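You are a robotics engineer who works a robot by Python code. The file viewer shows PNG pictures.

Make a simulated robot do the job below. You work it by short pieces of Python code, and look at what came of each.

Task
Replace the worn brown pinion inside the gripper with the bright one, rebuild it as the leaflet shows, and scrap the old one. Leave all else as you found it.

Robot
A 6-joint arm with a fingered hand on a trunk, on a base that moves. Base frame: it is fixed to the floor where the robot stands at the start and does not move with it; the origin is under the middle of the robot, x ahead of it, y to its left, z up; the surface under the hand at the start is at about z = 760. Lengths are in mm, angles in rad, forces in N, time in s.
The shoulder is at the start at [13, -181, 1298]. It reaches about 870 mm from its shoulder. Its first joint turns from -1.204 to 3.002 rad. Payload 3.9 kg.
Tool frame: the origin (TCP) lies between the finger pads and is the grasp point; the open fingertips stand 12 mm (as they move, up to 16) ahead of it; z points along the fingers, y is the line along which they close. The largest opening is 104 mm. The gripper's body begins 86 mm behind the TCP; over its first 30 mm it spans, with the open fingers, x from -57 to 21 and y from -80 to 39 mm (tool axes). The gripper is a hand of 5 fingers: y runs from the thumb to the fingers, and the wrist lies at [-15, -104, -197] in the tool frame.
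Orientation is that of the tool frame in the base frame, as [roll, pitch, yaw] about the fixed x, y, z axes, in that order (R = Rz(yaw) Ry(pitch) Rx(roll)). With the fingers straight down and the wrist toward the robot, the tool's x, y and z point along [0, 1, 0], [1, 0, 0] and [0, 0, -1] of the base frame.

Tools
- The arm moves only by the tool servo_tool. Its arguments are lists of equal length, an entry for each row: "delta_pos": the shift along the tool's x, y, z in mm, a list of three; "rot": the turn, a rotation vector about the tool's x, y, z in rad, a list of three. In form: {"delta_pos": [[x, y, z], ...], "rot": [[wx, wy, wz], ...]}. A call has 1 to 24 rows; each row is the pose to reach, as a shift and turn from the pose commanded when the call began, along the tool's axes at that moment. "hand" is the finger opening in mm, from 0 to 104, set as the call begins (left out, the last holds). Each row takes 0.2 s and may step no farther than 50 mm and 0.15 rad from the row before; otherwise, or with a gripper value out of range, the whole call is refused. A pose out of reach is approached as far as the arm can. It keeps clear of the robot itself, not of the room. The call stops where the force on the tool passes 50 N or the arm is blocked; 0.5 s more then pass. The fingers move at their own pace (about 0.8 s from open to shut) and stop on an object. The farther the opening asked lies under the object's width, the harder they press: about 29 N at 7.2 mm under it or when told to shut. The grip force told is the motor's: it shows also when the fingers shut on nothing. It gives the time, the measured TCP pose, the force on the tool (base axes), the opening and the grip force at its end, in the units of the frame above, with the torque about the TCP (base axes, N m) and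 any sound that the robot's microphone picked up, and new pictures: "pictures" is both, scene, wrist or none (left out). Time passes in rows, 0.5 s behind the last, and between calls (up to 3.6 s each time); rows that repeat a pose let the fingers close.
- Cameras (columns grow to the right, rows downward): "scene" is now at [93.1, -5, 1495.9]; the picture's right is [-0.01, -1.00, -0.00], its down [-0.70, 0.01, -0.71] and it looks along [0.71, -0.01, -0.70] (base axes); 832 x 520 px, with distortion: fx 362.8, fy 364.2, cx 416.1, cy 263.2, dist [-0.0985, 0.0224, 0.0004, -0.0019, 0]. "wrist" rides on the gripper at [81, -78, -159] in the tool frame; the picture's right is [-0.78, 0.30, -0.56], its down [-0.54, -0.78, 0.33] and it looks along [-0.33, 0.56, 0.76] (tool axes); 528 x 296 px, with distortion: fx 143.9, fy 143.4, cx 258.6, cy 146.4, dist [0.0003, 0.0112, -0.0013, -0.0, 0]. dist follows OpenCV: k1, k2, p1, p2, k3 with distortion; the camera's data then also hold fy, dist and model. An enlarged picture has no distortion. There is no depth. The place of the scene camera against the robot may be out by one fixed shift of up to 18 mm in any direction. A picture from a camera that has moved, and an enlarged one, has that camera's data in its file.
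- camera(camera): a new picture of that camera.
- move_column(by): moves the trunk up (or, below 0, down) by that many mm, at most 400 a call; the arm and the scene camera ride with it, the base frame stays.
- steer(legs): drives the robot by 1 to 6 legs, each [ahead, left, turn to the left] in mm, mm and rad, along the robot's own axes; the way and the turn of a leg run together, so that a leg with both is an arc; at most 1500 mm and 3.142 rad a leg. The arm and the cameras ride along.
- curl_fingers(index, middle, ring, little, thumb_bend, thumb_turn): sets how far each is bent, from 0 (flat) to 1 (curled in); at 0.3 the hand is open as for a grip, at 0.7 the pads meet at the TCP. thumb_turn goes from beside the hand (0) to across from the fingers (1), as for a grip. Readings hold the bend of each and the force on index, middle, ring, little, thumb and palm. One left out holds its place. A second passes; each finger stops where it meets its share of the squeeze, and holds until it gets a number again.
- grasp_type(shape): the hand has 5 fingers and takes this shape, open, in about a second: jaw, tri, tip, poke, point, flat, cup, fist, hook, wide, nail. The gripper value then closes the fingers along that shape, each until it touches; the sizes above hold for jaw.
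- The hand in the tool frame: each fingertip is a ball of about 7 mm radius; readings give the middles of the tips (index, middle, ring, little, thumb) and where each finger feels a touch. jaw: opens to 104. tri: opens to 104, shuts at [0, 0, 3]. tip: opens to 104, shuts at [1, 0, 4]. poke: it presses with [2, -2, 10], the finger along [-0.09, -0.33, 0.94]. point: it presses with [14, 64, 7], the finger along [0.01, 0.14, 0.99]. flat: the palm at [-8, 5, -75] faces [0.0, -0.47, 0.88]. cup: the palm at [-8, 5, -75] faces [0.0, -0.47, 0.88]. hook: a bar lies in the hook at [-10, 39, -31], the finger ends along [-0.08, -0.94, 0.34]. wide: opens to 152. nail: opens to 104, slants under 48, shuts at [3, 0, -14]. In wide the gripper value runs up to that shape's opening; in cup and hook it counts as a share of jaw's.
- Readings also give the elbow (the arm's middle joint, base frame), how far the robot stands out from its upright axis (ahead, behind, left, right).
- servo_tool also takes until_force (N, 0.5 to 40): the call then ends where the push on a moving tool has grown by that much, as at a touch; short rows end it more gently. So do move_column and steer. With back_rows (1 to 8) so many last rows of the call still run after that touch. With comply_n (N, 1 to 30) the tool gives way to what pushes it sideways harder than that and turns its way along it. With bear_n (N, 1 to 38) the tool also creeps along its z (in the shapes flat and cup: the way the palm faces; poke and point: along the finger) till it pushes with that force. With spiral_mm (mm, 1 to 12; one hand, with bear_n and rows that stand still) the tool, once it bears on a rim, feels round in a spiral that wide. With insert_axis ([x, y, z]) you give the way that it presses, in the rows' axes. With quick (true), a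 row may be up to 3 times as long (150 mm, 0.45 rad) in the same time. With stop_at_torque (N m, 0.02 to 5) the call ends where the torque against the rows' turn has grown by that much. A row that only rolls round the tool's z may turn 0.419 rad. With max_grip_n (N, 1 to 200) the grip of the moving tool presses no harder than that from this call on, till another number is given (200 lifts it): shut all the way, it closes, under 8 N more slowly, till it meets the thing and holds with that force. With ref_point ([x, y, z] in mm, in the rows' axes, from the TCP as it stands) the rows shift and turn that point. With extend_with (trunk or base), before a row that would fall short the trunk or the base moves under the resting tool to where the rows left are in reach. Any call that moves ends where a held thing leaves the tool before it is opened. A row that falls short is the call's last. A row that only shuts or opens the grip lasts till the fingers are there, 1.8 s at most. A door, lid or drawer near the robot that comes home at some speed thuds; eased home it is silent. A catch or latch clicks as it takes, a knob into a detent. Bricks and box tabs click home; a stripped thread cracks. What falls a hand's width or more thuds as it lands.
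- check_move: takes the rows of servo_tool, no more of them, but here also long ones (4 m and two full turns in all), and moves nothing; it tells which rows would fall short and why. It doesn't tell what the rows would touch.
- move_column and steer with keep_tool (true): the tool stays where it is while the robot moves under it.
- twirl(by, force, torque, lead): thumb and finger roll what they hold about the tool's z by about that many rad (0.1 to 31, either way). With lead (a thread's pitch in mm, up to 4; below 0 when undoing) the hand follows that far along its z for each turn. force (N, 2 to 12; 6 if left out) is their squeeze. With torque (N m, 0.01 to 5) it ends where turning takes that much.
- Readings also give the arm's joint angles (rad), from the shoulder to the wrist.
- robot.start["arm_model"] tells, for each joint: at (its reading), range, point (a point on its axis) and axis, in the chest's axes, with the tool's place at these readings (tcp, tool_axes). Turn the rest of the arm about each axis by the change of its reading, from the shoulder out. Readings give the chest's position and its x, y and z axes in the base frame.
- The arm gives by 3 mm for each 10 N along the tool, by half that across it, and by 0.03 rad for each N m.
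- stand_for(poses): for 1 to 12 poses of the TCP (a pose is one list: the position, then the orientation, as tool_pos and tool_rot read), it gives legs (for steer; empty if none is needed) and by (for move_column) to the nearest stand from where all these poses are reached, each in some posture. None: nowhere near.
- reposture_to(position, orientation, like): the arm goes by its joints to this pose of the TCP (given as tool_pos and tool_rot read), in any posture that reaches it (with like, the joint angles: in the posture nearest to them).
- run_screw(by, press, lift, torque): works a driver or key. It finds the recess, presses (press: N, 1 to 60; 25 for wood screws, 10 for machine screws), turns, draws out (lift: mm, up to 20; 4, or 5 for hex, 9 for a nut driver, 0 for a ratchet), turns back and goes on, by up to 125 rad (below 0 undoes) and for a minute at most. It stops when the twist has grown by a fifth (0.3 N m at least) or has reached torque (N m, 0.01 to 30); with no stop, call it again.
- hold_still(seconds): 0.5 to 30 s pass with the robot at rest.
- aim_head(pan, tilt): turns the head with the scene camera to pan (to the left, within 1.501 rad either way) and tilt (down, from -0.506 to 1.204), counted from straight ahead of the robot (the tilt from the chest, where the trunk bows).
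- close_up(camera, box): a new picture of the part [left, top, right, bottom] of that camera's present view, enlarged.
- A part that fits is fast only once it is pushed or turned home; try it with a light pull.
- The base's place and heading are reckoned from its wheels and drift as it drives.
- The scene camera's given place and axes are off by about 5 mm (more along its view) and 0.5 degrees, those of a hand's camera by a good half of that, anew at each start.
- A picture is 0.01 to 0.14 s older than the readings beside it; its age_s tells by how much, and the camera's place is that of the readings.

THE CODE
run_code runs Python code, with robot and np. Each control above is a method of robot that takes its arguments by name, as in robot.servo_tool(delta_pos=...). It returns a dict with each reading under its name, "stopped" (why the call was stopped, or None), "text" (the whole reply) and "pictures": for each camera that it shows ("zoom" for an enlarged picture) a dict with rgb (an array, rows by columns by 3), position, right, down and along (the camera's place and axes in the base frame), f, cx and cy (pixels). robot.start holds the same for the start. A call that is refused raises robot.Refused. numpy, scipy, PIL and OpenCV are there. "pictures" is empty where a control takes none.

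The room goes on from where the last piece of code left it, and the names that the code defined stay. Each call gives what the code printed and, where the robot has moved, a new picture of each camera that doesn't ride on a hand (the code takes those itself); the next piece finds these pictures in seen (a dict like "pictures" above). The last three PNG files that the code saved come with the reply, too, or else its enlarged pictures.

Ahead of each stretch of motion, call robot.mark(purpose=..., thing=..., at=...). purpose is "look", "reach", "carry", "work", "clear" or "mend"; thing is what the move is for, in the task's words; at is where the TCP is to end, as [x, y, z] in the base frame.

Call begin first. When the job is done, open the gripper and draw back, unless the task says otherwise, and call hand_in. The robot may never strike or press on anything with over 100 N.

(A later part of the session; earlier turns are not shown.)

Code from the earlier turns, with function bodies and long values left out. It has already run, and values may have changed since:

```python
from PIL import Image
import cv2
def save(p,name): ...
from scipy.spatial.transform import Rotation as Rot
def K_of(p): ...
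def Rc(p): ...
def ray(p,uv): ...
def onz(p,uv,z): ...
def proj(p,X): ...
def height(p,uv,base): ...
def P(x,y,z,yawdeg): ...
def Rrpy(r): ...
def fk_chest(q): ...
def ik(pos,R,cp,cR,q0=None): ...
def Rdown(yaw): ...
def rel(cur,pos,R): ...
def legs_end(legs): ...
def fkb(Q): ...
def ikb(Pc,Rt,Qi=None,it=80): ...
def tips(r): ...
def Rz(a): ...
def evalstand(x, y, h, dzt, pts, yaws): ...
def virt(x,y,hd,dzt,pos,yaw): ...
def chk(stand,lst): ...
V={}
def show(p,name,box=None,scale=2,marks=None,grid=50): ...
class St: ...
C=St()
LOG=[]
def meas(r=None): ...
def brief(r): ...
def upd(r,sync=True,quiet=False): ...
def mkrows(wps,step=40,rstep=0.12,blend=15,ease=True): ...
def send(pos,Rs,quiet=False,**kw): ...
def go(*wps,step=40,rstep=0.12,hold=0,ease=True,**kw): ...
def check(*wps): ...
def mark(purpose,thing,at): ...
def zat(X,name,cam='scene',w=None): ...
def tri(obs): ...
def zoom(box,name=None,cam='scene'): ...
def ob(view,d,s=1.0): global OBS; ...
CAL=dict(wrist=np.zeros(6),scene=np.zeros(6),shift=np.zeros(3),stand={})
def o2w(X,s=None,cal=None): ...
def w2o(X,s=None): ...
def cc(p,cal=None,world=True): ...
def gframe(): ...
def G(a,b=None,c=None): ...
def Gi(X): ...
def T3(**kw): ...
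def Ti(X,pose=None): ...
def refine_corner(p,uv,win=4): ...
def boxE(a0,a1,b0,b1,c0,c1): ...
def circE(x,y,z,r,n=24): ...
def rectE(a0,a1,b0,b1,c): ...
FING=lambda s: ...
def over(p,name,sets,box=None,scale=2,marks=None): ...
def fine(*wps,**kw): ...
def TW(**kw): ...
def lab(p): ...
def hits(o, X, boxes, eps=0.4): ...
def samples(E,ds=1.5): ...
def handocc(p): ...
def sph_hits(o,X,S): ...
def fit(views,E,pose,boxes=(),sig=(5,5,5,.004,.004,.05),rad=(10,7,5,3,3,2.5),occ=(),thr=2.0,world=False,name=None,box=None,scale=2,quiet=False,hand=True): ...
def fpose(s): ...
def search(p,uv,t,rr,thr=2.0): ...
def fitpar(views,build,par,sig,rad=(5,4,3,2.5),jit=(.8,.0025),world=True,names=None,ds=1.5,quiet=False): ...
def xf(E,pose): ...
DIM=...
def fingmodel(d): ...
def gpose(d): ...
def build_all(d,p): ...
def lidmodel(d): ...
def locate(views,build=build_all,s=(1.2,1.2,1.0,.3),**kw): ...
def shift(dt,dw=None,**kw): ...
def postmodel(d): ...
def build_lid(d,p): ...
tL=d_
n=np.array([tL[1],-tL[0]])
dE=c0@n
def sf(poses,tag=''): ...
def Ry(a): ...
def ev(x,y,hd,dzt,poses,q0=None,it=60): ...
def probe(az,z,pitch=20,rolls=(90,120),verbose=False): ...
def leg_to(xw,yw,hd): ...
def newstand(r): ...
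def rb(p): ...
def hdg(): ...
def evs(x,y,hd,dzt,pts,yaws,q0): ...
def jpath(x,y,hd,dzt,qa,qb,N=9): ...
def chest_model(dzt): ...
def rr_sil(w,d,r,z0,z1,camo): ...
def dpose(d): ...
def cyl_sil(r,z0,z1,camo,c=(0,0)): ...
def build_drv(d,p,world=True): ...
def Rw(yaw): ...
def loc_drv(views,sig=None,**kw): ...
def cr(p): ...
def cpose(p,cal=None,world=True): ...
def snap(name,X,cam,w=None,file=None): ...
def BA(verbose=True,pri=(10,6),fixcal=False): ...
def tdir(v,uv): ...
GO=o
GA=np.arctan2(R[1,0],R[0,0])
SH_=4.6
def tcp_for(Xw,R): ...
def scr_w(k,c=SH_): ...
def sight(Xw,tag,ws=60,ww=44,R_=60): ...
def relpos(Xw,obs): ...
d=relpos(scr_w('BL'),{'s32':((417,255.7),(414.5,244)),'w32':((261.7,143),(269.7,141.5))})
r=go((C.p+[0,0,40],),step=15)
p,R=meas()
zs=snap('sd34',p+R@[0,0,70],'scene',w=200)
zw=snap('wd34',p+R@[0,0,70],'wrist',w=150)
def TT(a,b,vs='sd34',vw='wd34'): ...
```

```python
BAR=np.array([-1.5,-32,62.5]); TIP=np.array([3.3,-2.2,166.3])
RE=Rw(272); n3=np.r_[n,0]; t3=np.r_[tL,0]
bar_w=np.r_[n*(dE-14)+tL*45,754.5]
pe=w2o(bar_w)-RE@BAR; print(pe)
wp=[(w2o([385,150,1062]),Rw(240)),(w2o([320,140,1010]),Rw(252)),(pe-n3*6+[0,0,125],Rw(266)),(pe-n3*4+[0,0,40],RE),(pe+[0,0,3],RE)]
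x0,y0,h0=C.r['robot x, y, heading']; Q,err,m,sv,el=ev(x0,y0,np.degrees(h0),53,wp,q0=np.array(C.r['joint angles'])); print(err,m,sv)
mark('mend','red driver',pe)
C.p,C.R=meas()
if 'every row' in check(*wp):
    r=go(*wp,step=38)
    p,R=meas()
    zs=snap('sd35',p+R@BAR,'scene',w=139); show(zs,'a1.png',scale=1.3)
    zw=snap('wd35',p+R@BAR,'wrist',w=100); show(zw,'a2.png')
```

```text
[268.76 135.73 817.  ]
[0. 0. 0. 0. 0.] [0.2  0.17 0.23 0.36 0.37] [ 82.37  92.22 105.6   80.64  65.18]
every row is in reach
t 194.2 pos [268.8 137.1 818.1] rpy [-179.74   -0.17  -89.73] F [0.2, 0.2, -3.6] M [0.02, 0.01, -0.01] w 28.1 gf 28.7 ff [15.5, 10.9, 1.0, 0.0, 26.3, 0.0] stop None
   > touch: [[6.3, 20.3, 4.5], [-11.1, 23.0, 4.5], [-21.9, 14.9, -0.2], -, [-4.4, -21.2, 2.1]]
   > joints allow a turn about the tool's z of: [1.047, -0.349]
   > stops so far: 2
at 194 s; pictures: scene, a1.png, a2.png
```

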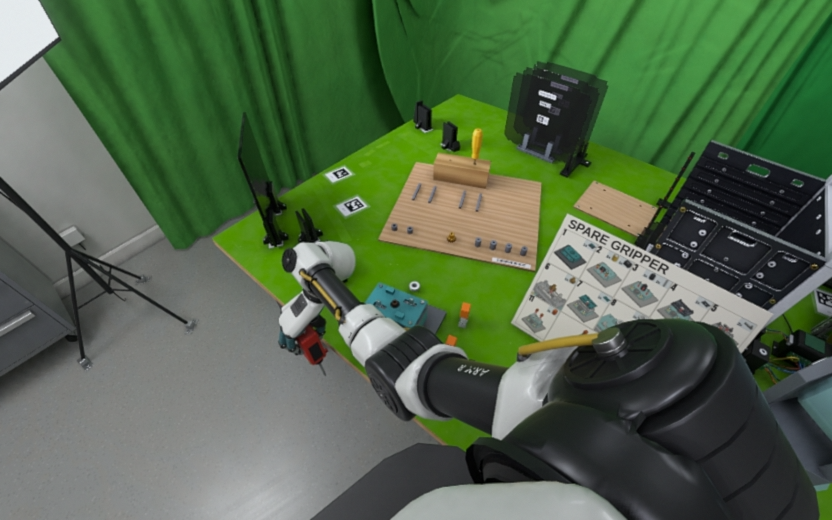

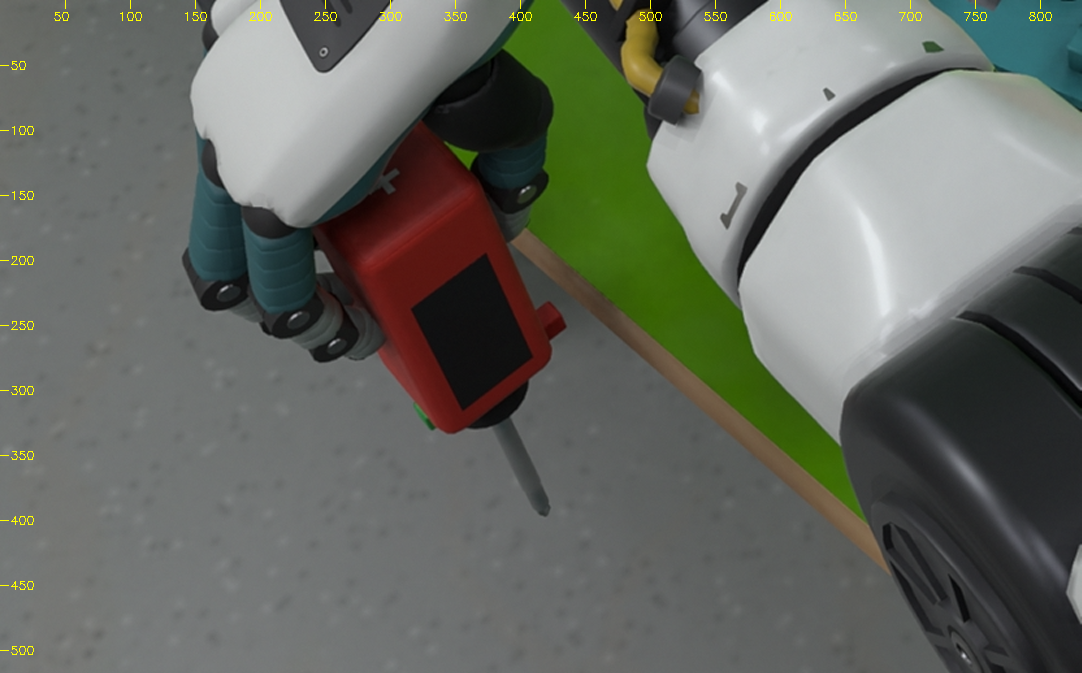

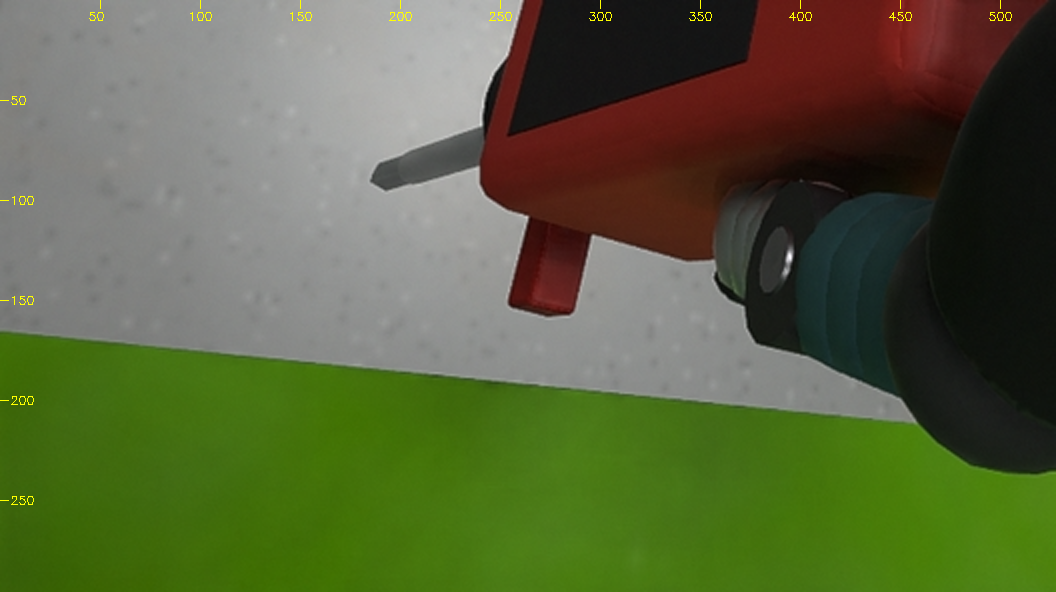

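```python
ea=onz(cr(zw),(0,165.5),760); eb=onz(cr(zw),(458,211.5),760); nn=np.cross(eb-ea,[0,0,1]); nn/=np.linalg.norm(nn); nn*=np.sign(nn@n3)
o,d=ray(cr(zw),(274,157)); be=o+d*((meas()[0][2]-58.7)-o[2])/d[2]; gap=(ea-be)@nn; print('gap',gap,nn)
mark('work','red driver',C.p+nn*(gap+9))
r=go((C.p+nn*(gap-3)+[0,0,-1],),step=5)
r=go((C.p+nn*13,),step=1.1,until_force=7,ease=False)
p,R=meas()
zs=snap('sd36',p+R@BAR,'scene',w=139); show(zs,'a1.png',(250,150,550,420),scale=2.5)
zw=snap('wd36',p+R@BAR,'wrist',w=100); show(zw,'a2.png')
```

```text
gap 9.51573304276835 [ 0.96  0.29 -0.  ]
t 195.1 pos [274.6 139.3 818.8] rpy [-179.68   -0.17  -89.73] F [0.0, -0.1, -4.2] M [-0.05, 0.01, 0.02] w 28.1 gf 28.9 ff [15.5, 11.0, 1.1, 0.0, 26.2, 0.0] stop None
   > touch: [[5.6, 19.4, 3.5], [-10.6, 22.6, 4.5], [-21.1, 15.8, -0.7], -, [-4.3, -21.3, 2.7]]
   > joints allow a turn about the tool's z of: [1.047, -0.349]
   > stops so far: 2
t 197.9 pos [286.1 141.5 817.4] rpy [-179.91    0.    -89.73] F [-0.8, -0.4, -4.1] M [-0.06, 0.06, 0.05] w 28.2 gf 28.8 ff [18.6, 9.4, 2.1, 0.0, 27.1, 0.0] stop None
   > touch: [[5.8, 19.8, 3.3], [-9.8, 23.3, 5.9], [-22.0, 12.6, -0.7], -, [-4.2, -21.2, 2.9]]
   > joints allow a turn about the tool's z of: [1.222, -0.175]
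   > heard: click
   > stops so far: 2
at 198 s; pictures: scene, a1.png, a2.png
```

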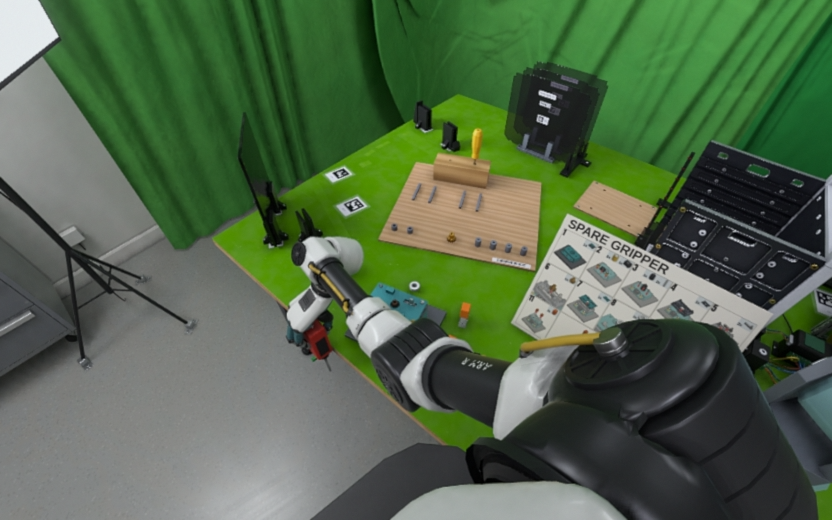

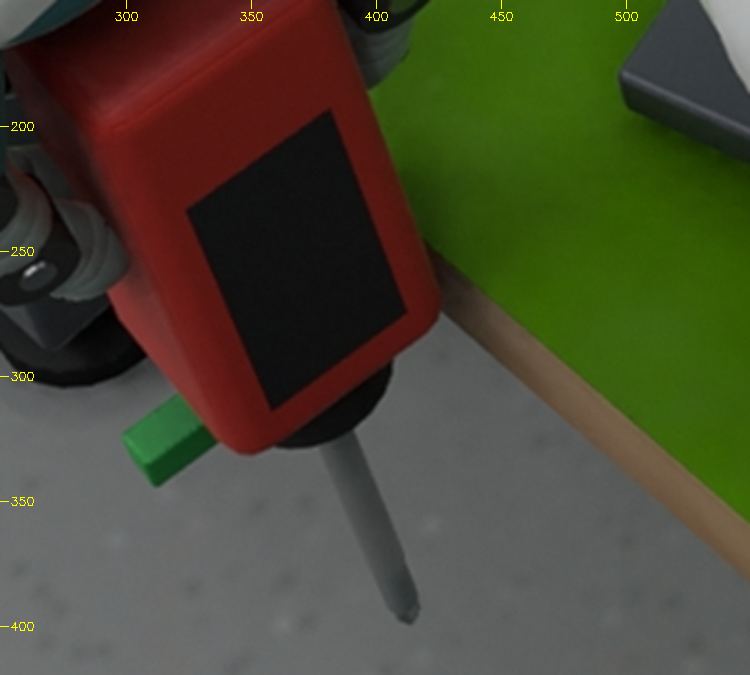

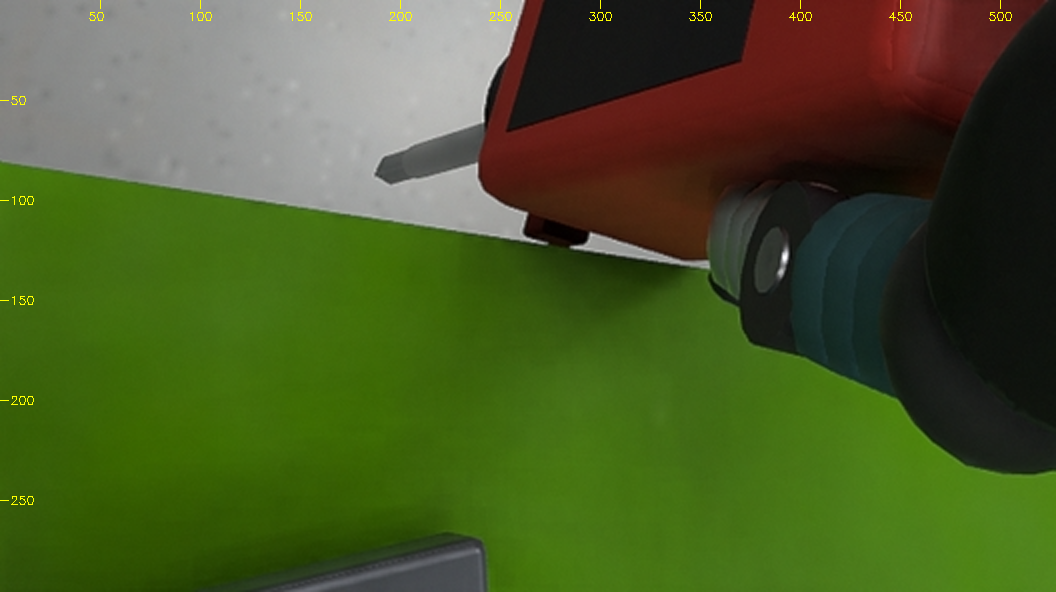

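```python
DM=dict(w=20.5,d=20.5,r=6,h=111,pd=12.5,pz0=32,pz1=96,sr=3.15,cr=14.3,L=222.0)
def drv_edges(d,co,shaft=True):
    E=rr_sil(d['w'],d['d'],d['r'],-10,-d['h']+10,co)
    for s in (1,-1):
        if co[0]*s>d['w']+8: E+=[(np.array([s*(d['w']+.3),y,z0]),np.array([s*(d['w']+.3),y2,z1])) for (y,z0,y2,z1) in [(-d['pd'],-d['pz0'],d['pd'],-d['pz0']),(-d['pd'],-d['pz1'],d['pd'],-d['pz1']),(-d['pd'],-d['pz0'],-d['pd'],-d['pz1']),(d['pd'],-d['pz0'],d['pd'],-d['pz1'])]]
    if shaft: E+=cyl_sil(d['sr'],-d['h']-30,-d['L']+9,co)
    B=[(-d['w']+1.2,d['w']-1.2,-d['d']+1.2,d['d']-1.2,-d['h']+1,-1),(-11,11,-11,11,-d['h']-22,-d['h'])]
    return E,B
def dpose2(d):
    R=Rot.from_rotvec([np.radians(d['rx']),np.radians(d['ry']),0]).as_matrix()@Rz(np.radians(d['dyaw']))
    return np.array([d['tx'],d['ty'],d['tz']])+R@[0,0,d['L']],R      # parametrised by its tip
def build_d(d,p):
    o,R=dpose2(d); E,B=drv_edges(d,(cpose(p,{k:v for k,v in CAL.items() if k!='jit'})[0]-o)@R); return xf(E,(o,R)),[((o,R),B)]
def dpar_from_tool(tool,stand,tip,top,tw):
    p,R=tool; T=o2w(p+R@tip,stand); U=o2w(p+R@top,stand); ax=(U-T)/np.linalg.norm(U-T)
    ydir=R@Rz(np.radians(tw))@[0,1,0]; yaw=np.degrees(np.arctan2(ydir[1],ydir[0])+CAL['stand'].get(stand,np.zeros(3))[2])-90
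    return dict(tx=T[0],ty=T[1],tz=T[2],rx=-np.degrees(ax[1]),ry=np.degrees(ax[0]),dyaw=yaw)
TOP=np.array([7.3,-4.1,-55.9]); TWIST=-10.5
for k in ('sd34','wd34'): V[k]['brg']=False
def build_both(d,p):
    E1,o1=build_lid(d,p); E2,o2=build_d(d,p); return np.concatenate([E1,E2]),o1+o2
def gpar(): return dict(DIM,x=GO[0],y=GO[1],z=GO[2],yaw=np.degrees(GA))
d=dict(gpar(),**DM,**dpar_from_tool(V['wd34']['tool'],C.stand,TIP,TOP,TWIST))
d=fitpar([V['sd34'],V['wd34']],build_both,d,dict(tx=4,ty=4,tz=3,rx=1.5,ry=1.5,dyaw=3,w=.7,d=.7,pd=1,pz0=1.5,pz1=1.5,sr=.3),rad=(10,8,6,4,3,2.5),jit=(2,.006),names=['a1.png','a2.png']); print(d['_jit'].values())
```

```text
n [517, 503] med 0.11 tx=460.78(0.27) ty=174.94(0.77) tz=899.21(1.50) rx=-0.69(0.41) ry=0.31(0.18) dyaw=66.54(0.69) w=20.40(0.60) d=20.82(0.12) pd=12.84(0.12) pz0=32.43(1.07) pz1=96.90(1.05) sr=3.15(0.11)
dict_values([array([-1.04, -0.8 ,  0.67, -0.  ,  0.  ,  0.  ]), array([ 1.56, -1.  , -0.21,  0.  , -0.01,  0.  ])])
at 198 s; pictures: a1.png, a2.png
```

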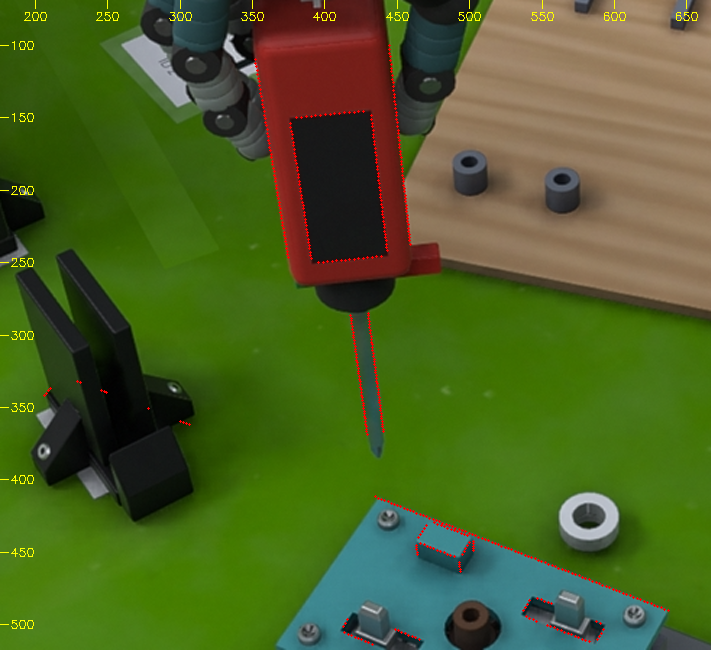

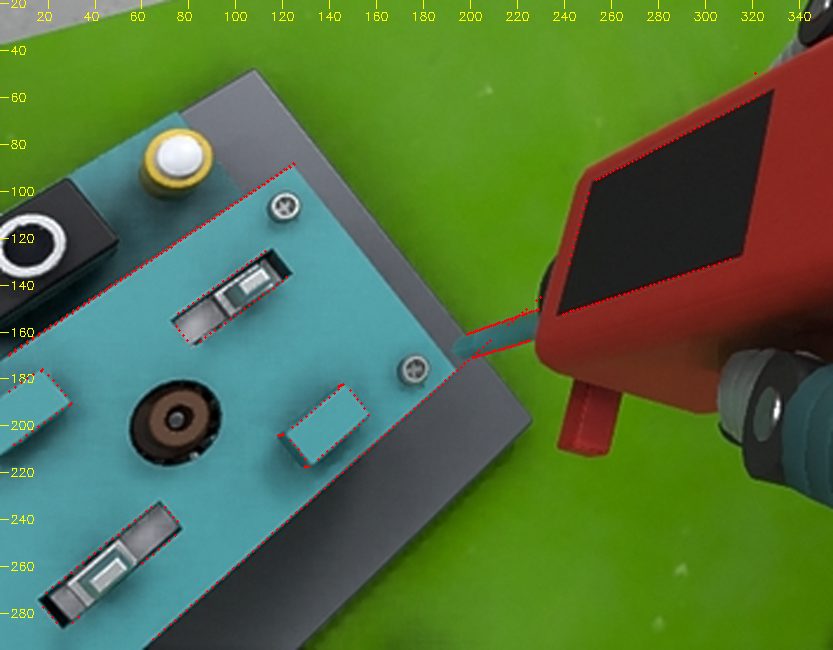

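```python
DM=dict(w=20.6,d=20.7,r=6,h=111,pd=12.8,pz0=32.3,pz1=96.5,sr=3.15,cr=14.3,Ld=222.0)
def drv_edges(d,co,shaft=True):
    E=rr_sil(d['w'],d['d'],d['r'],-10,-d['h']+10,co)
    for s in (1,-1):
        if co[0]*s>d['w']+8: E+=[(np.array([s*(d['w']+.3),y,z0]),np.array([s*(d['w']+.3),y2,z1])) for (y,z0,y2,z1) in [(-d['pd'],-d['pz0'],d['pd'],-d['pz0']),(-d['pd'],-d['pz1'],d['pd'],-d['pz1']),(-d['pd'],-d['pz0'],-d['pd'],-d['pz1']),(d['pd'],-d['pz0'],d['pd'],-d['pz1'])]]
    if shaft: E+=cyl_sil(d['sr'],-d['h']-30,-d['Ld']+9,co)
    B=[(-d['w']+1.2,d['w']-1.2,-d['d']+1.2,d['d']-1.2,-d['h']+1,-1),(-11,11,-11,11,-d['h']-22,-d['h']),(-2.2,2.2,-2.2,2.2,-d['Ld'],-d['h'])]
    return E,B
def dpose2(d):
    R=Rot.from_rotvec([np.radians(d['rx']),np.radians(d['ry']),0]).as_matrix()@Rz(np.radians(d['dyaw']))
    return np.array([d['tx'],d['ty'],d['tz']])+R@[0,0,d['Ld']],R
d=dict(gpar(),**DM,**dpar_from_tool(V['wd34']['tool'],C.stand,TIP,TOP,TWIST))
d=fitpar([V['sd34'],V['wd34']],build_both,d,dict(tx=4,ty=4,tz=3,rx=1.5,ry=1.5,dyaw=3,w=.7,d=.7,pd=1,pz0=.01,pz1=1.5,sr=.3),rad=(10,8,6,4,3,2.5),jit=(2,.006)); print(d['_jit'].values())
def jcam(p,j):
    q=cc(p,{k:v for k,v in CAL.items() if k!='jit'}); R=Rc(q)@Rot.from_rotvec(j[3:]*(1 if p['cam']=='wrist' else .4)).as_matrix().T
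    q.update(position=q['position']+j[:3],right=R[0],down=R[1],along=R[2]); return q
js=list(d['_jit'].values()); qs=[jcam(V['sd34'],js[0]),jcam(V['wd34'],js[1])]
print('picked tip',tri([(qs[0],(437.3,385)),(qs[1],(194,168))]),'model',d['tx'],d['ty'],d['tz'],'top',tri([(qs[0],(394.3,67.5)),(qs[1],(429,88.5))]),dpose2(d)[0])
DM.update({k:d[k] for k in ('w','d','pd','pz1')})
def hand_from(d,tool,jw=None):
    """tip, top and twist in the tool frame as read"""
    global TIP,TOP,TWIST
    o,R=dpose2(d); p,Rt=tool; TIP=(w2o([d['tx'],d['ty'],d['tz']])-p)@Rt; TOP=(w2o(o)-p)@Rt
    y=Rt.T@Rz(-CAL['stand'].get(C.stand,np.zeros(3))[2])@R[:,1]; TWIST=np.degrees(np.arctan2(-y[0],y[1])); print('TIP',TIP,'TOP',TOP,'twist %.1f'%TWIST)
hand_from(d,V['wd34']['tool'])
C.p,C.R=meas()
RS=Rw(236); w3=tcp_for(scr_w('FL',SH_+11),RS)
wp=[(C.p-nn*14+[0,0,8],),(C.p-nn*18+[0,0,125],Rw(266)),(w2o([300,138,1015]),Rw(252)),(w2o([355,140,1050]),Rw(240)),(tcp_for(scr_w('FL',30),RS),RS)]
mark('carry','red driver',w3)
if 'every row' in check(*wp,(w3,RS)):
    r=go(*wp,step=38); r=go((w3,RS),step=9)
```

```text
n [576, 535] med 0.12 tx=460.77(0.27) ty=174.90(0.75) tz=899.24(1.30) rx=-0.72(0.40) ry=0.34(0.18) dyaw=66.49(0.69) w=20.42(0.59) d=20.85(0.12) pd=12.86(0.12) pz0=32.30(0.01) pz1=96.86(0.63) sr=3.15(0.11)
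dict_values([array([-1.22, -1.2 ,  1.29, -0.  ,  0.  ,  0.  ]), array([ 1.74, -1.21,  0.07,  0.  , -0.01, -0.  ])])
picked tip (array([460.91, 176.33, 894.13]), np.float64(0.48447617695939)) model 460.77074191998565 174.89828498086442 899.2446943088491 top (array([ 461.35,  175.98, 1120.34]), np.float64(0.17123834205090244)) [ 462.08  177.68 1121.22]
TIP [ -1.15  -1.93 171.56] TOP [ -0.64  -1.35 -50.44] twist -10.1
every row is in reach
t 200.4 pos [ 419.6  136.9 1054.9] rpy [ 179.97   -0.23 -125.71] F [0.7, 0.1, -3.3] M [-0.01, 0.01, -0.03] w 28.2 gf 28.5 ff [17.6, 9.1, 1.8, 0.0, 27.1, 0.0] stop None
   > touch: [[3.4, 20.2, 4.3], [-10.8, 23.2, 5.3], [-22.2, 13.3, -1.0], -, [-3.4, -21.3, 3.1]]
   > joints allow a turn about the tool's z of: [2.443, -0.524]
   > stops so far: 2
t 201.5 pos [ 421.4  135.2 1039.7] rpy [ 179.97   -0.23 -125.71] F [-0.8, -0.3, -3.5] M [-0.01, 0.0, -0.03] w 28.1 gf 28.8 ff [17.4, 10.3, 3.8, 0.0, 26.9, 0.1] stop None
   > touch: [[3.9, 20.7, 4.2], [-12.4, 22.8, 4.5], [-23.4, 14.0, 0.1], -, [-5.2, -20.9, 2.2]]
   > joints allow a turn about the tool's z of: [2.443, -0.524]
   > stops so far: 2
at 202 s; pictures: scene
```

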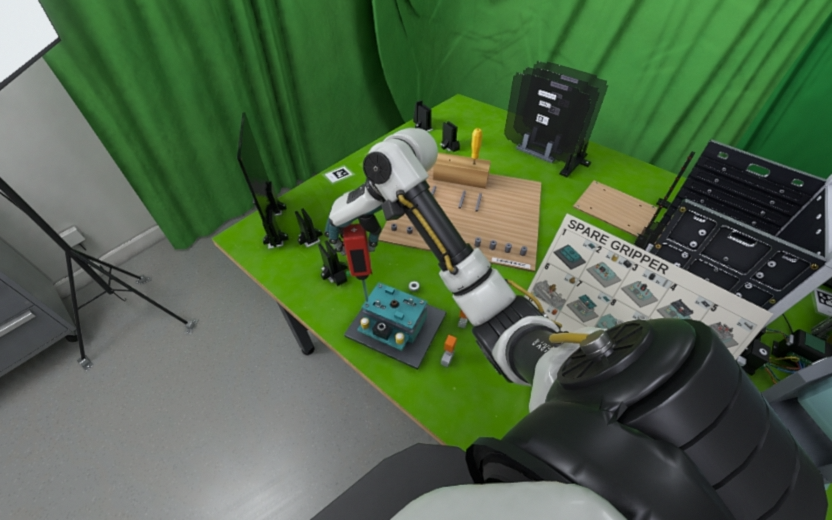

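```python
NS=[40]
def sight_lid(Xw,names=('a1.png','a2.png'),rad=(12,9,6,4,3,2.5)):
    NS[0]+=1; t=str(NS[0]); p,R=meas(); tip=p+R@TIP; X=w2o(Xw); g=w2o(G(0,0,0))
    vs=[snap('sA'+t,(X*.6+g*.4),'scene',w=139),snap('wA'+t,(X*.75+g*.25),'wrist',w=100),snap('sB'+t,p+R@[0,0,60],'scene',w=160),snap('wB'+t,p+R@[0,0,40],'wrist',w=130)]
    for v in vs: v['brg']=C.brg; v['jid']=v['cam']
    d=dict(gpar(),**DM,**dpar_from_tool((p,R),C.stand,TIP,TOP,TWIST))
    d=fitpar(vs,build_both,d,dict(tx=5,ty=5,tz=4,rx=1.5,ry=1.5,dyaw=6),rad=rad,jit=(2,.006),ds=2); hand_from(d,(p,R))
    T=np.array([d['tx'],d['ty'],d['tz']]); o,Rd=dpose2(d)
    ims=[]
    for v in vs[:2]:
        q=jcam(v,d['_jit'][v['cam']]); uv=proj(q,[Xw,T]); c=uv.mean(0); h=36 if v['cam']=='scene' else 32
        show(v,'tmp_.jpg',(c[0]-h,c[1]-h,c[0]+h,c[1]+h),scale=420/(2*h),grid=10,marks=uv); ims.append(cv2.resize(np.array(Image.open('tmp_.jpg')),(420,420)))
    Image.fromarray(np.hstack(ims)).save(names[0])
    off=(T-Xw)@Rz(CAL['stand'][C.stand][2]); print('tip - target',off,'lean',d['rx'],d['ry']); C.d=d; C.vs=vs; return off
C.brg=False
off=sight_lid(scr_w('FL'))
```

```text
n [529, 326, 547, 273] med 0.23 tx=411.97(0.15) ty=142.89(0.51) tz=867.55(1.02) rx=-0.71(0.30) ry=0.29(0.12) dyaw=65.24(0.44)
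TIP [ -0.33  -3.99 172.14] TOP [ -2.34  -3.26 -49.85] twist -9.1
tip - target [ 2.47  0.18 10.63] lean -0.7097665304449278 0.2874061795793132
at 202 s; pictures: a1.png
```

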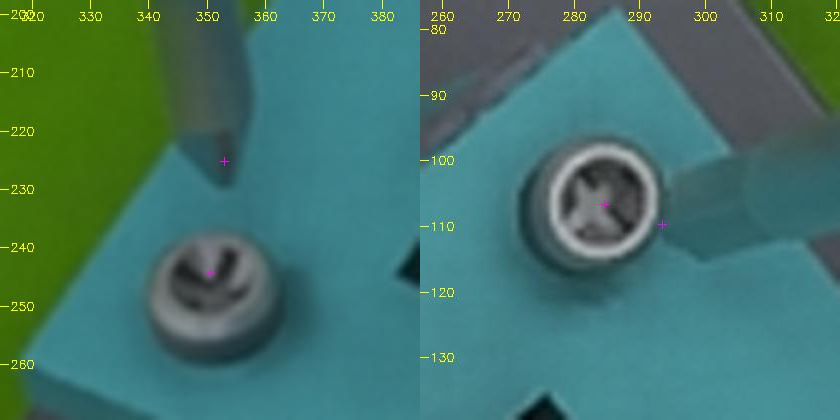

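```python
DM['Ld']=225.5; TIP[2]+=3.5
off=sight_lid(scr_w('FL'))
def centre_on(Xw,off,h=6,tol=1.0,sfun=None,maxit=2):
    for it in range(maxit):
        if np.linalg.norm(off[:2])<tol and 3.5<off[2]<9.5: break
        dz=0 if 4<off[2]<8.5 else h-off[2]
        go((C.p+np.r_[-off[:2]*.9,dz],),step=4,quiet=True); off=(sfun or sight_lid)(Xw)
    return off
off=centre_on(scr_w('FL'),off)
if np.linalg.norm(off[:2])<1.7:
    mark('work','screw',C.p)
    r=upd(robot.run_screw(by=-100,press=12,lift=4)); print(r['fingertips'])
    z=snap('s42',w2o(G(-40,-25,10)),'scene',w=100); show(z,'a2.png',scale=1)
```

```text
n [531, 344, 548, 297] med 0.22 tx=412.00(0.15) ty=143.01(0.43) tz=863.99(1.04) rx=-0.77(0.29) ry=0.25(0.11) dyaw=65.46(0.42)
TIP [ -0.46  -3.96 175.71] TOP [ -2.63  -2.95 -49.78] twist -9.3
tip - target [2.51 0.3  7.06] lean -0.7720512359961454 0.2508985544217493
n [531, 349, 556, 297] med 0.22 tx=411.21(0.15) ty=142.75(0.44) tz=864.62(1.03) rx=-0.66(0.29) ry=-0.08(0.11) dyaw=66.94(0.43)
TIP [ -3.08  -4.41 175.97] TOP [ -4.15  -2.57 -49.52] twist -10.8
tip - target [1.71 0.07 7.69] lean -0.6567327210499637 -0.08061469807340654
n [531, 343, 550, 294] med 0.22 tx=410.28(0.15) ty=142.77(0.44) tz=864.56(1.04) rx=-0.67(0.29) ry=-0.08(0.11) dyaw=66.97(0.43)
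TIP [ -1.    -3.66 176.33] TOP [ -2.11  -1.81 -49.16] twist -10.8
tip - target [0.78 0.12 7.64] lean -0.6679332130385307 -0.07641940872368633
t 284.1 pos [ 419.5  134.2 1032.4] rpy [-179.74   -0.46 -125.65] F [0.2, -0.5, -2.2] M [-0.02, 0.03, 0.0] w 29.7 gf 29.3 ff [17.5, 9.7, 1.6, 0.2, 26.7, 0.0] stop it comes no further out
   > touch: [[6.6, 20.9, 4.0], [-10.8, 22.0, 5.0], [-20.8, 14.2, -0.8], -, [-1.3, -20.4, 3.3]]
   > stops so far: 2
   > turned: 0.0
   > stopped: it comes no further out
[[6.0, 25.5, 3.9], [-10.6, 26.8, 5.0], [-26.9, 14.4, -0.6], [-42.6, 19.2, -12.7], [-0.6, -25.2, 2.8]]
at 284 s; pictures: scene, a1.png, a2.png
```

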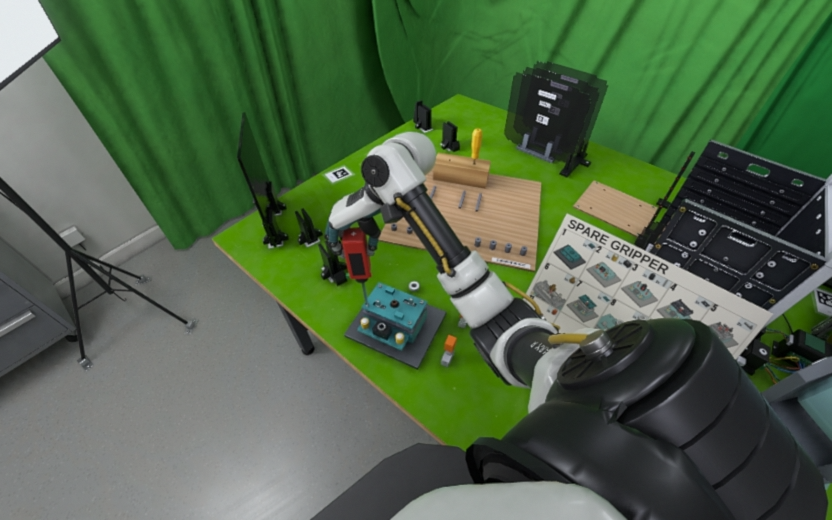

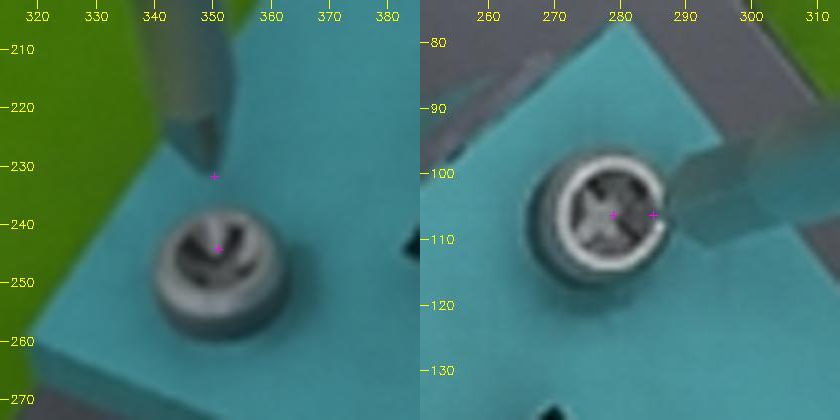

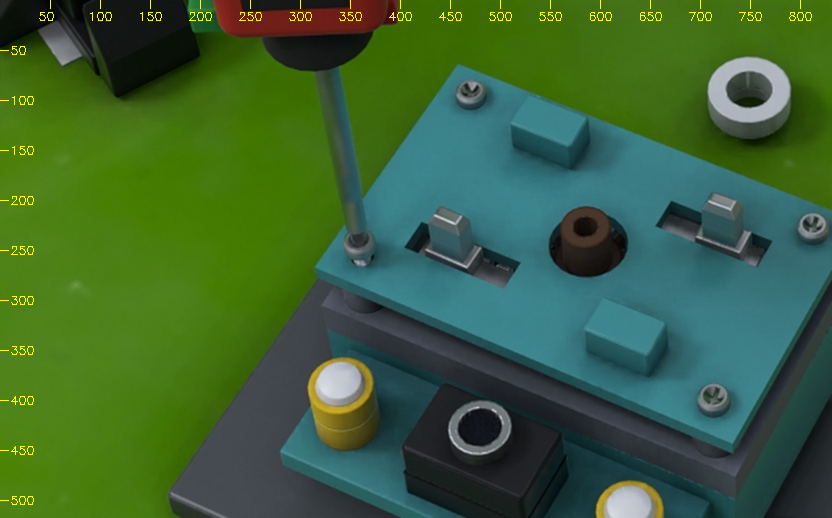

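```python
TIP[2]-=4; TOP[2]-=4; TWIST=-5
off=sight_lid(scr_w('FL'),rad=(14,10,7,4,3,2.5))
show(C.vs[0],'a2.png',(290,170,420,280),6,grid=10); show(C.vs[3],'a3.png')
```

```text
n [543, 331, 572, 328] med 0.23 tx=409.58(0.14) ty=142.05(0.43) tz=856.81(1.04) rx=-0.66(0.30) ry=-0.02(0.10) dyaw=61.46(0.37)
TIP [ -0.93  -2.53 175.61] TOP [ -1.27  -2.06 -49.89] twist -5.2
tip - target [ 0.06 -0.58 -0.12] lean -0.6645026850606869 -0.016331476427431747
at 284 s; pictures: a1.png, a2.png, a3.png
```

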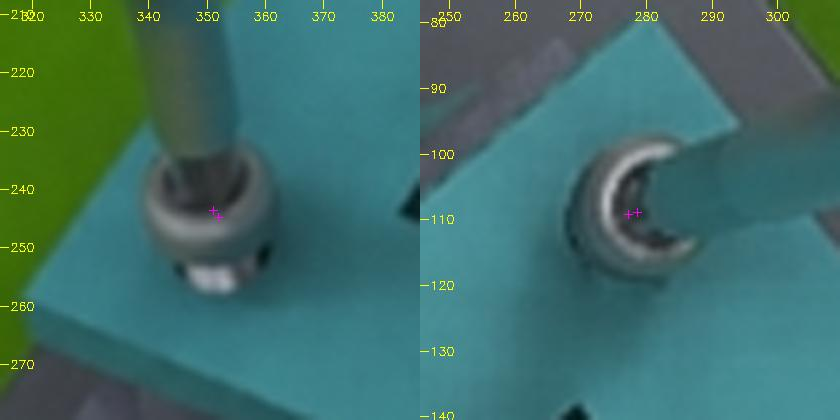

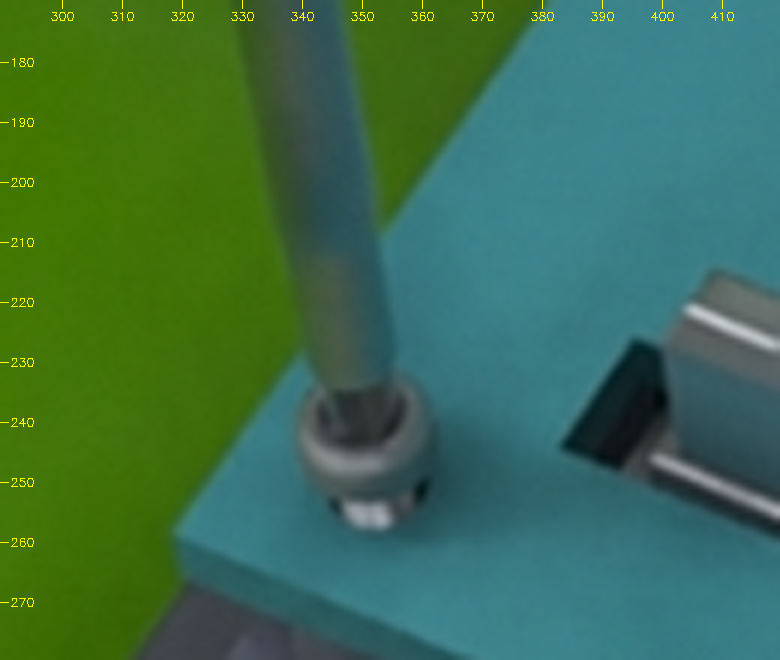

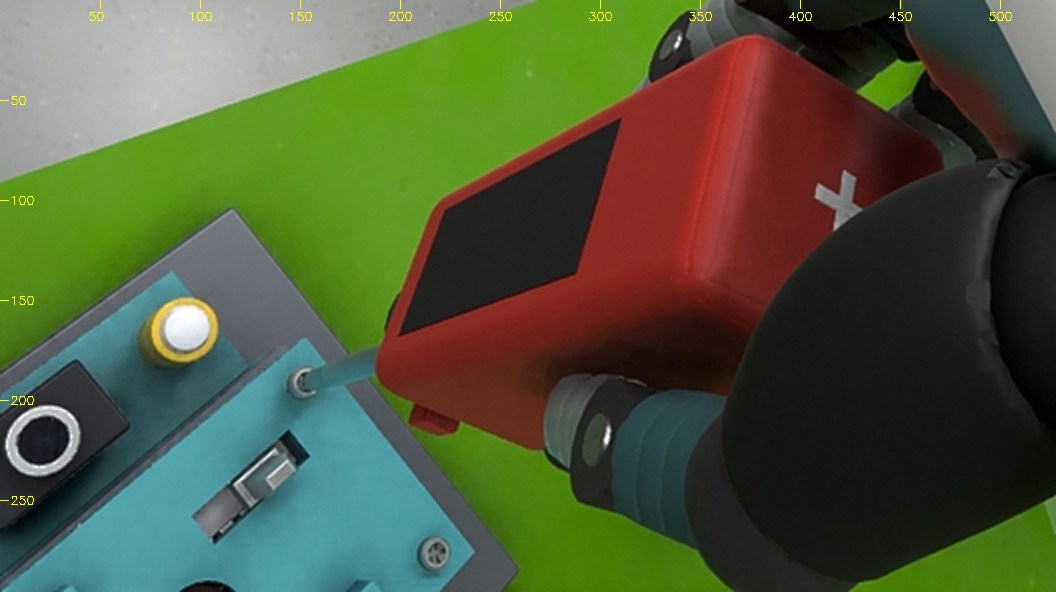

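```python
mark('carry','screw',C.p+[0,0,50])
r=go((C.p+[0,0,14],),step=4)
z=snap('s44',w2o(G(-50,-28,10)),'scene',w=70); show(z,'a2.png',scale=1)
print([ (l['time_s']) for l in LOG[-6:]])
```

```text
t 285.8 pos [ 418.2  135.  1048. ] rpy [-179.74   -0.46 -125.65] F [-0.2, 0.5, -3.6] M [-0.07, 0.05, 0.0] w 29.7 gf 28.7 ff [17.5, 9.7, 1.5, 0.0, 26.8, 0.0] stop None
   > touch: [[5.0, 20.9, 3.5], [-11.3, 22.1, 5.5], [-21.5, 14.2, -1.2], -, [-2.0, -20.6, 3.5]]
   > joints allow a turn about the tool's z of: [2.443, -0.524]
   > stops so far: 2
[200.4, 201.5, 202.1, 202.6, 284.1, 285.8]
at 286 s; pictures: scene, a2.png
```

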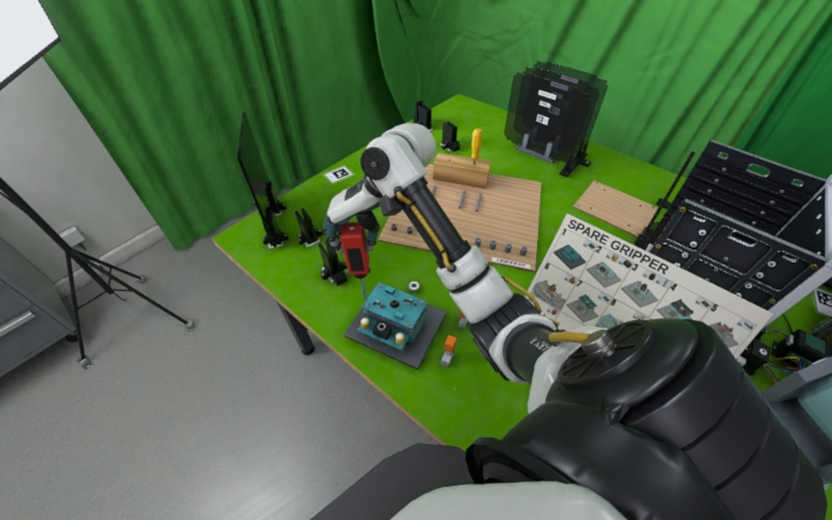

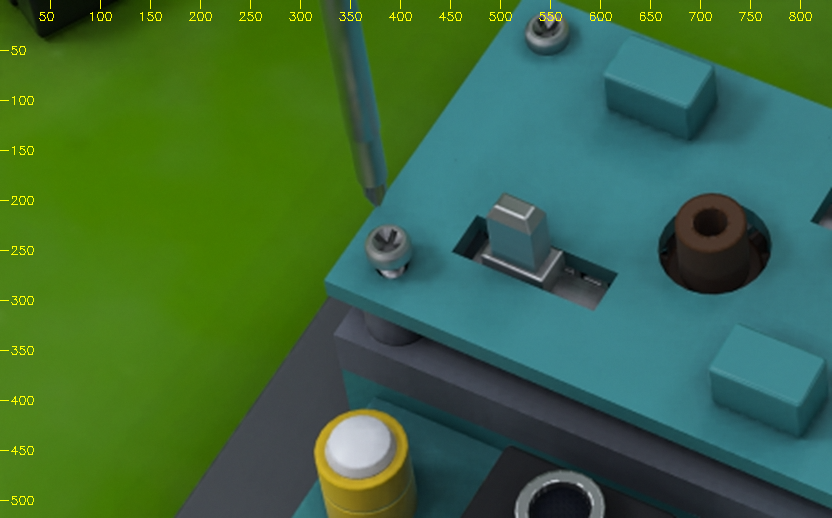

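```python
XH=scr_w('FL',8.6)
r=go((C.p+[1.0,-0.4,-5],),step=4,quiet=True)
off=sight_lid(XH); off=centre_on(XH,off,tol=1.2)
mark('work','screw',C.p+[0,0,12])
r=upd(robot.run_screw(by=-20,press=6,lift=20)); print(r['fingertips'])
z=snap('s45',w2o(G(-50,-28,15)),'scene',w=70); show(z,'a2.png',scale=1)
```

```text
n [527, 339, 546, 339] med 0.21 tx=410.95(0.15) ty=141.52(0.43) tz=867.41(1.06) rx=-0.48(0.29) ry=-0.20(0.10) dyaw=61.38(0.37)
TIP [ -2.52  -2.03 175.69] TOP [ -1.62  -1.6  -49.81] twist -5.3
tip - target [ 1.41 -1.15  6.48] lean -0.47855915531147053 -0.19669154144028753
n [527, 332, 544, 327] med 0.24 tx=410.14(0.15) ty=143.38(0.44) tz=866.22(1.07) rx=-0.54(0.30) ry=-0.18(0.10) dyaw=61.46(0.38)
TIP [ -2.71  -2.4  175.88] TOP [ -1.82  -2.12 -49.62] twist -5.4
tip - target [0.66 0.74 5.3 ] lean -0.539445233606266 -0.17746193635835106
t 380.7 pos [ 419.   139.2 1035.8] rpy [-179.22    0.4   168.45] F [-1.8, -1.0, -4.0] M [-0.11, 0.05, 0.01] w 29.8 gf 29.1 ff [17.3, 9.2, 1.4, 0.0, 26.9, 0.0] stop the bit has found no recess
   > touch: [[6.4, 21.0, 3.3], [-10.8, 21.8, 5.1], [-21.3, 14.5, -0.1], -, [-1.4, -21.1, 2.2]]
   > stops so far: 2
   > turned: 0.0
   > stopped: the bit has found no recess
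[[6.0, 25.5, 3.9], [-10.6, 26.8, 5.0], [-27.0, 15.4, 0.3], [-42.6, 19.2, -12.7], [-0.6, -25.2, 2.8]]
at 381 s; pictures: scene, a1.png, a2.png
```

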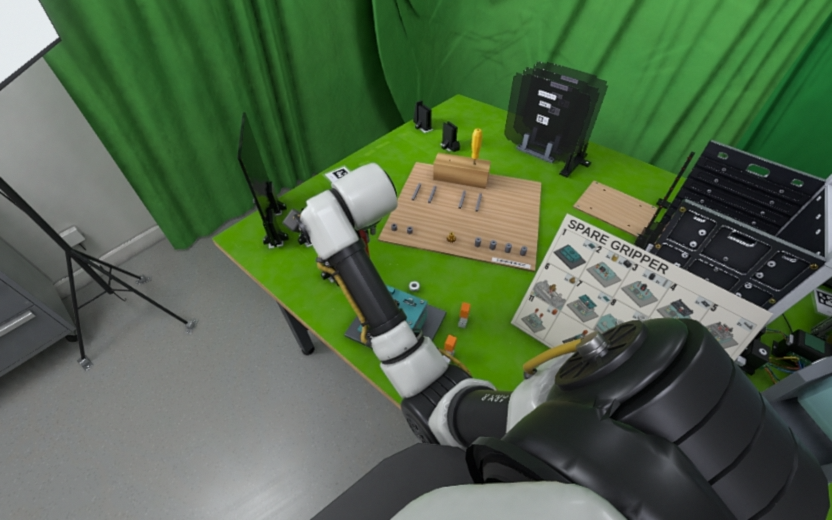

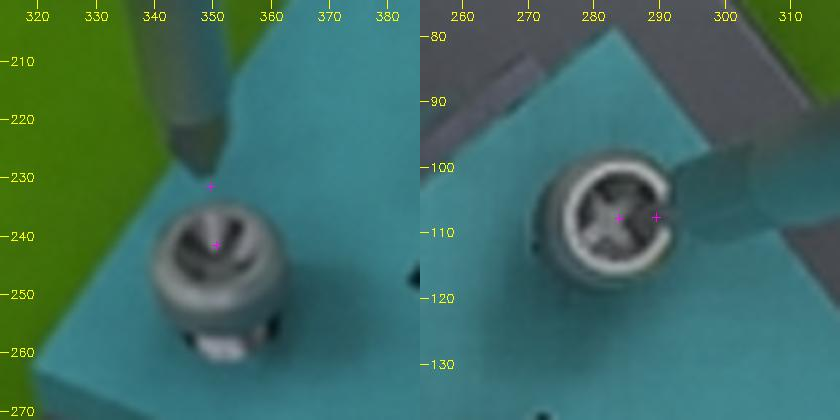

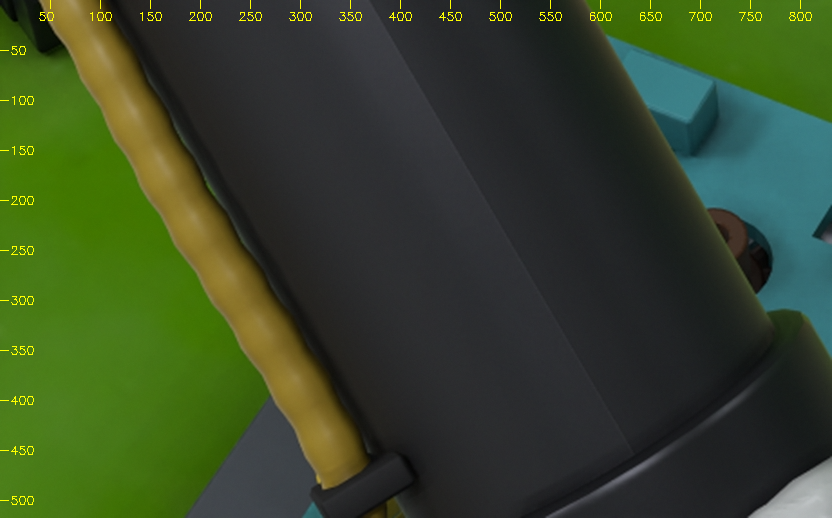

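```python
z=snap('w46',w2o(G(-50,-28,10)),'wrist',w=60); show(z,'a1.png')
print(C.r['joint angles']); print(C.r['text'][-400:])
```

```text
[0.377, 0.014, 0.0, 1.904, -0.173, -1.672, 0.232]
1.672, 0.232]
elbow: [374.8, -211.9, 1051.2]
trunk travel left (down, up): [-452.0, 5.0]
robot x, y, heading: [207.9, -389.6, 1.67]
stands out: [563.0, 316.0, 292.0, 333.0]
chest position: [211.9, -419.0, 1349.3]
chest axes: [[-0.1032, 0.9947, -0.0013], [-0.9947, -0.1032, 0.0022], [0.0021, 0.0016, 1.0]]
head pan, tilt: [-0.679, 0.85]
stops so far: 2
turned: 0.0
stopped: the bit has found no recess
at 381 s; pictures: a1.png
```

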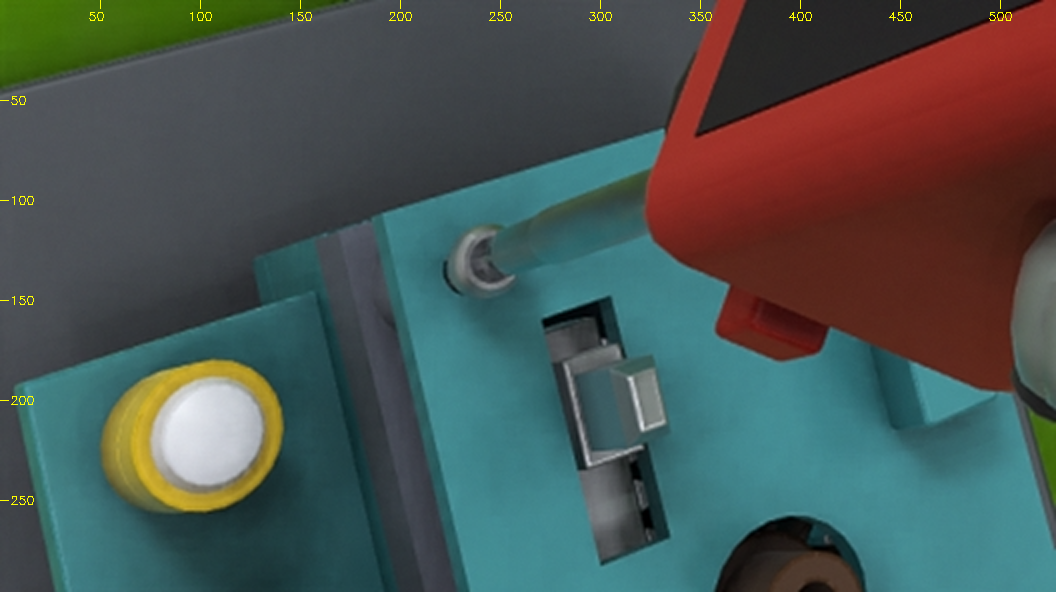

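```python
mark('work','screw',C.p)
r=go((C.p,),hold=11,bear_n=12,comply_n=2)
z=snap('w47',w2o(G(-50,-28,10)),'wrist',w=60); show(z,'a1.png',(190,80,330,180),6,grid=10)
```

```text
t 383.3 pos [ 419.1  138.6 1032.3] rpy [-179.62    0.34  168.34] F [-0.6, -0.7, 9.3] M [-0.2, 0.04, 0.0] w 30.3 gf 29.0 ff [17.9, 9.7, 1.4, 0.0, 28.6, 0.1] stop None
   > mean force: [-0.58, -0.62, 7.02]
   > touch: [[5.7, 20.3, 3.6], [-10.9, 21.8, 3.9], [-20.7, 13.8, -1.3], -, [-1.1, -21.2, 2.8]]
   > joints allow a turn about the tool's z of: [1.396, -1.745]
   > stops so far: 2
at 384 s; pictures: scene, a1.png
```

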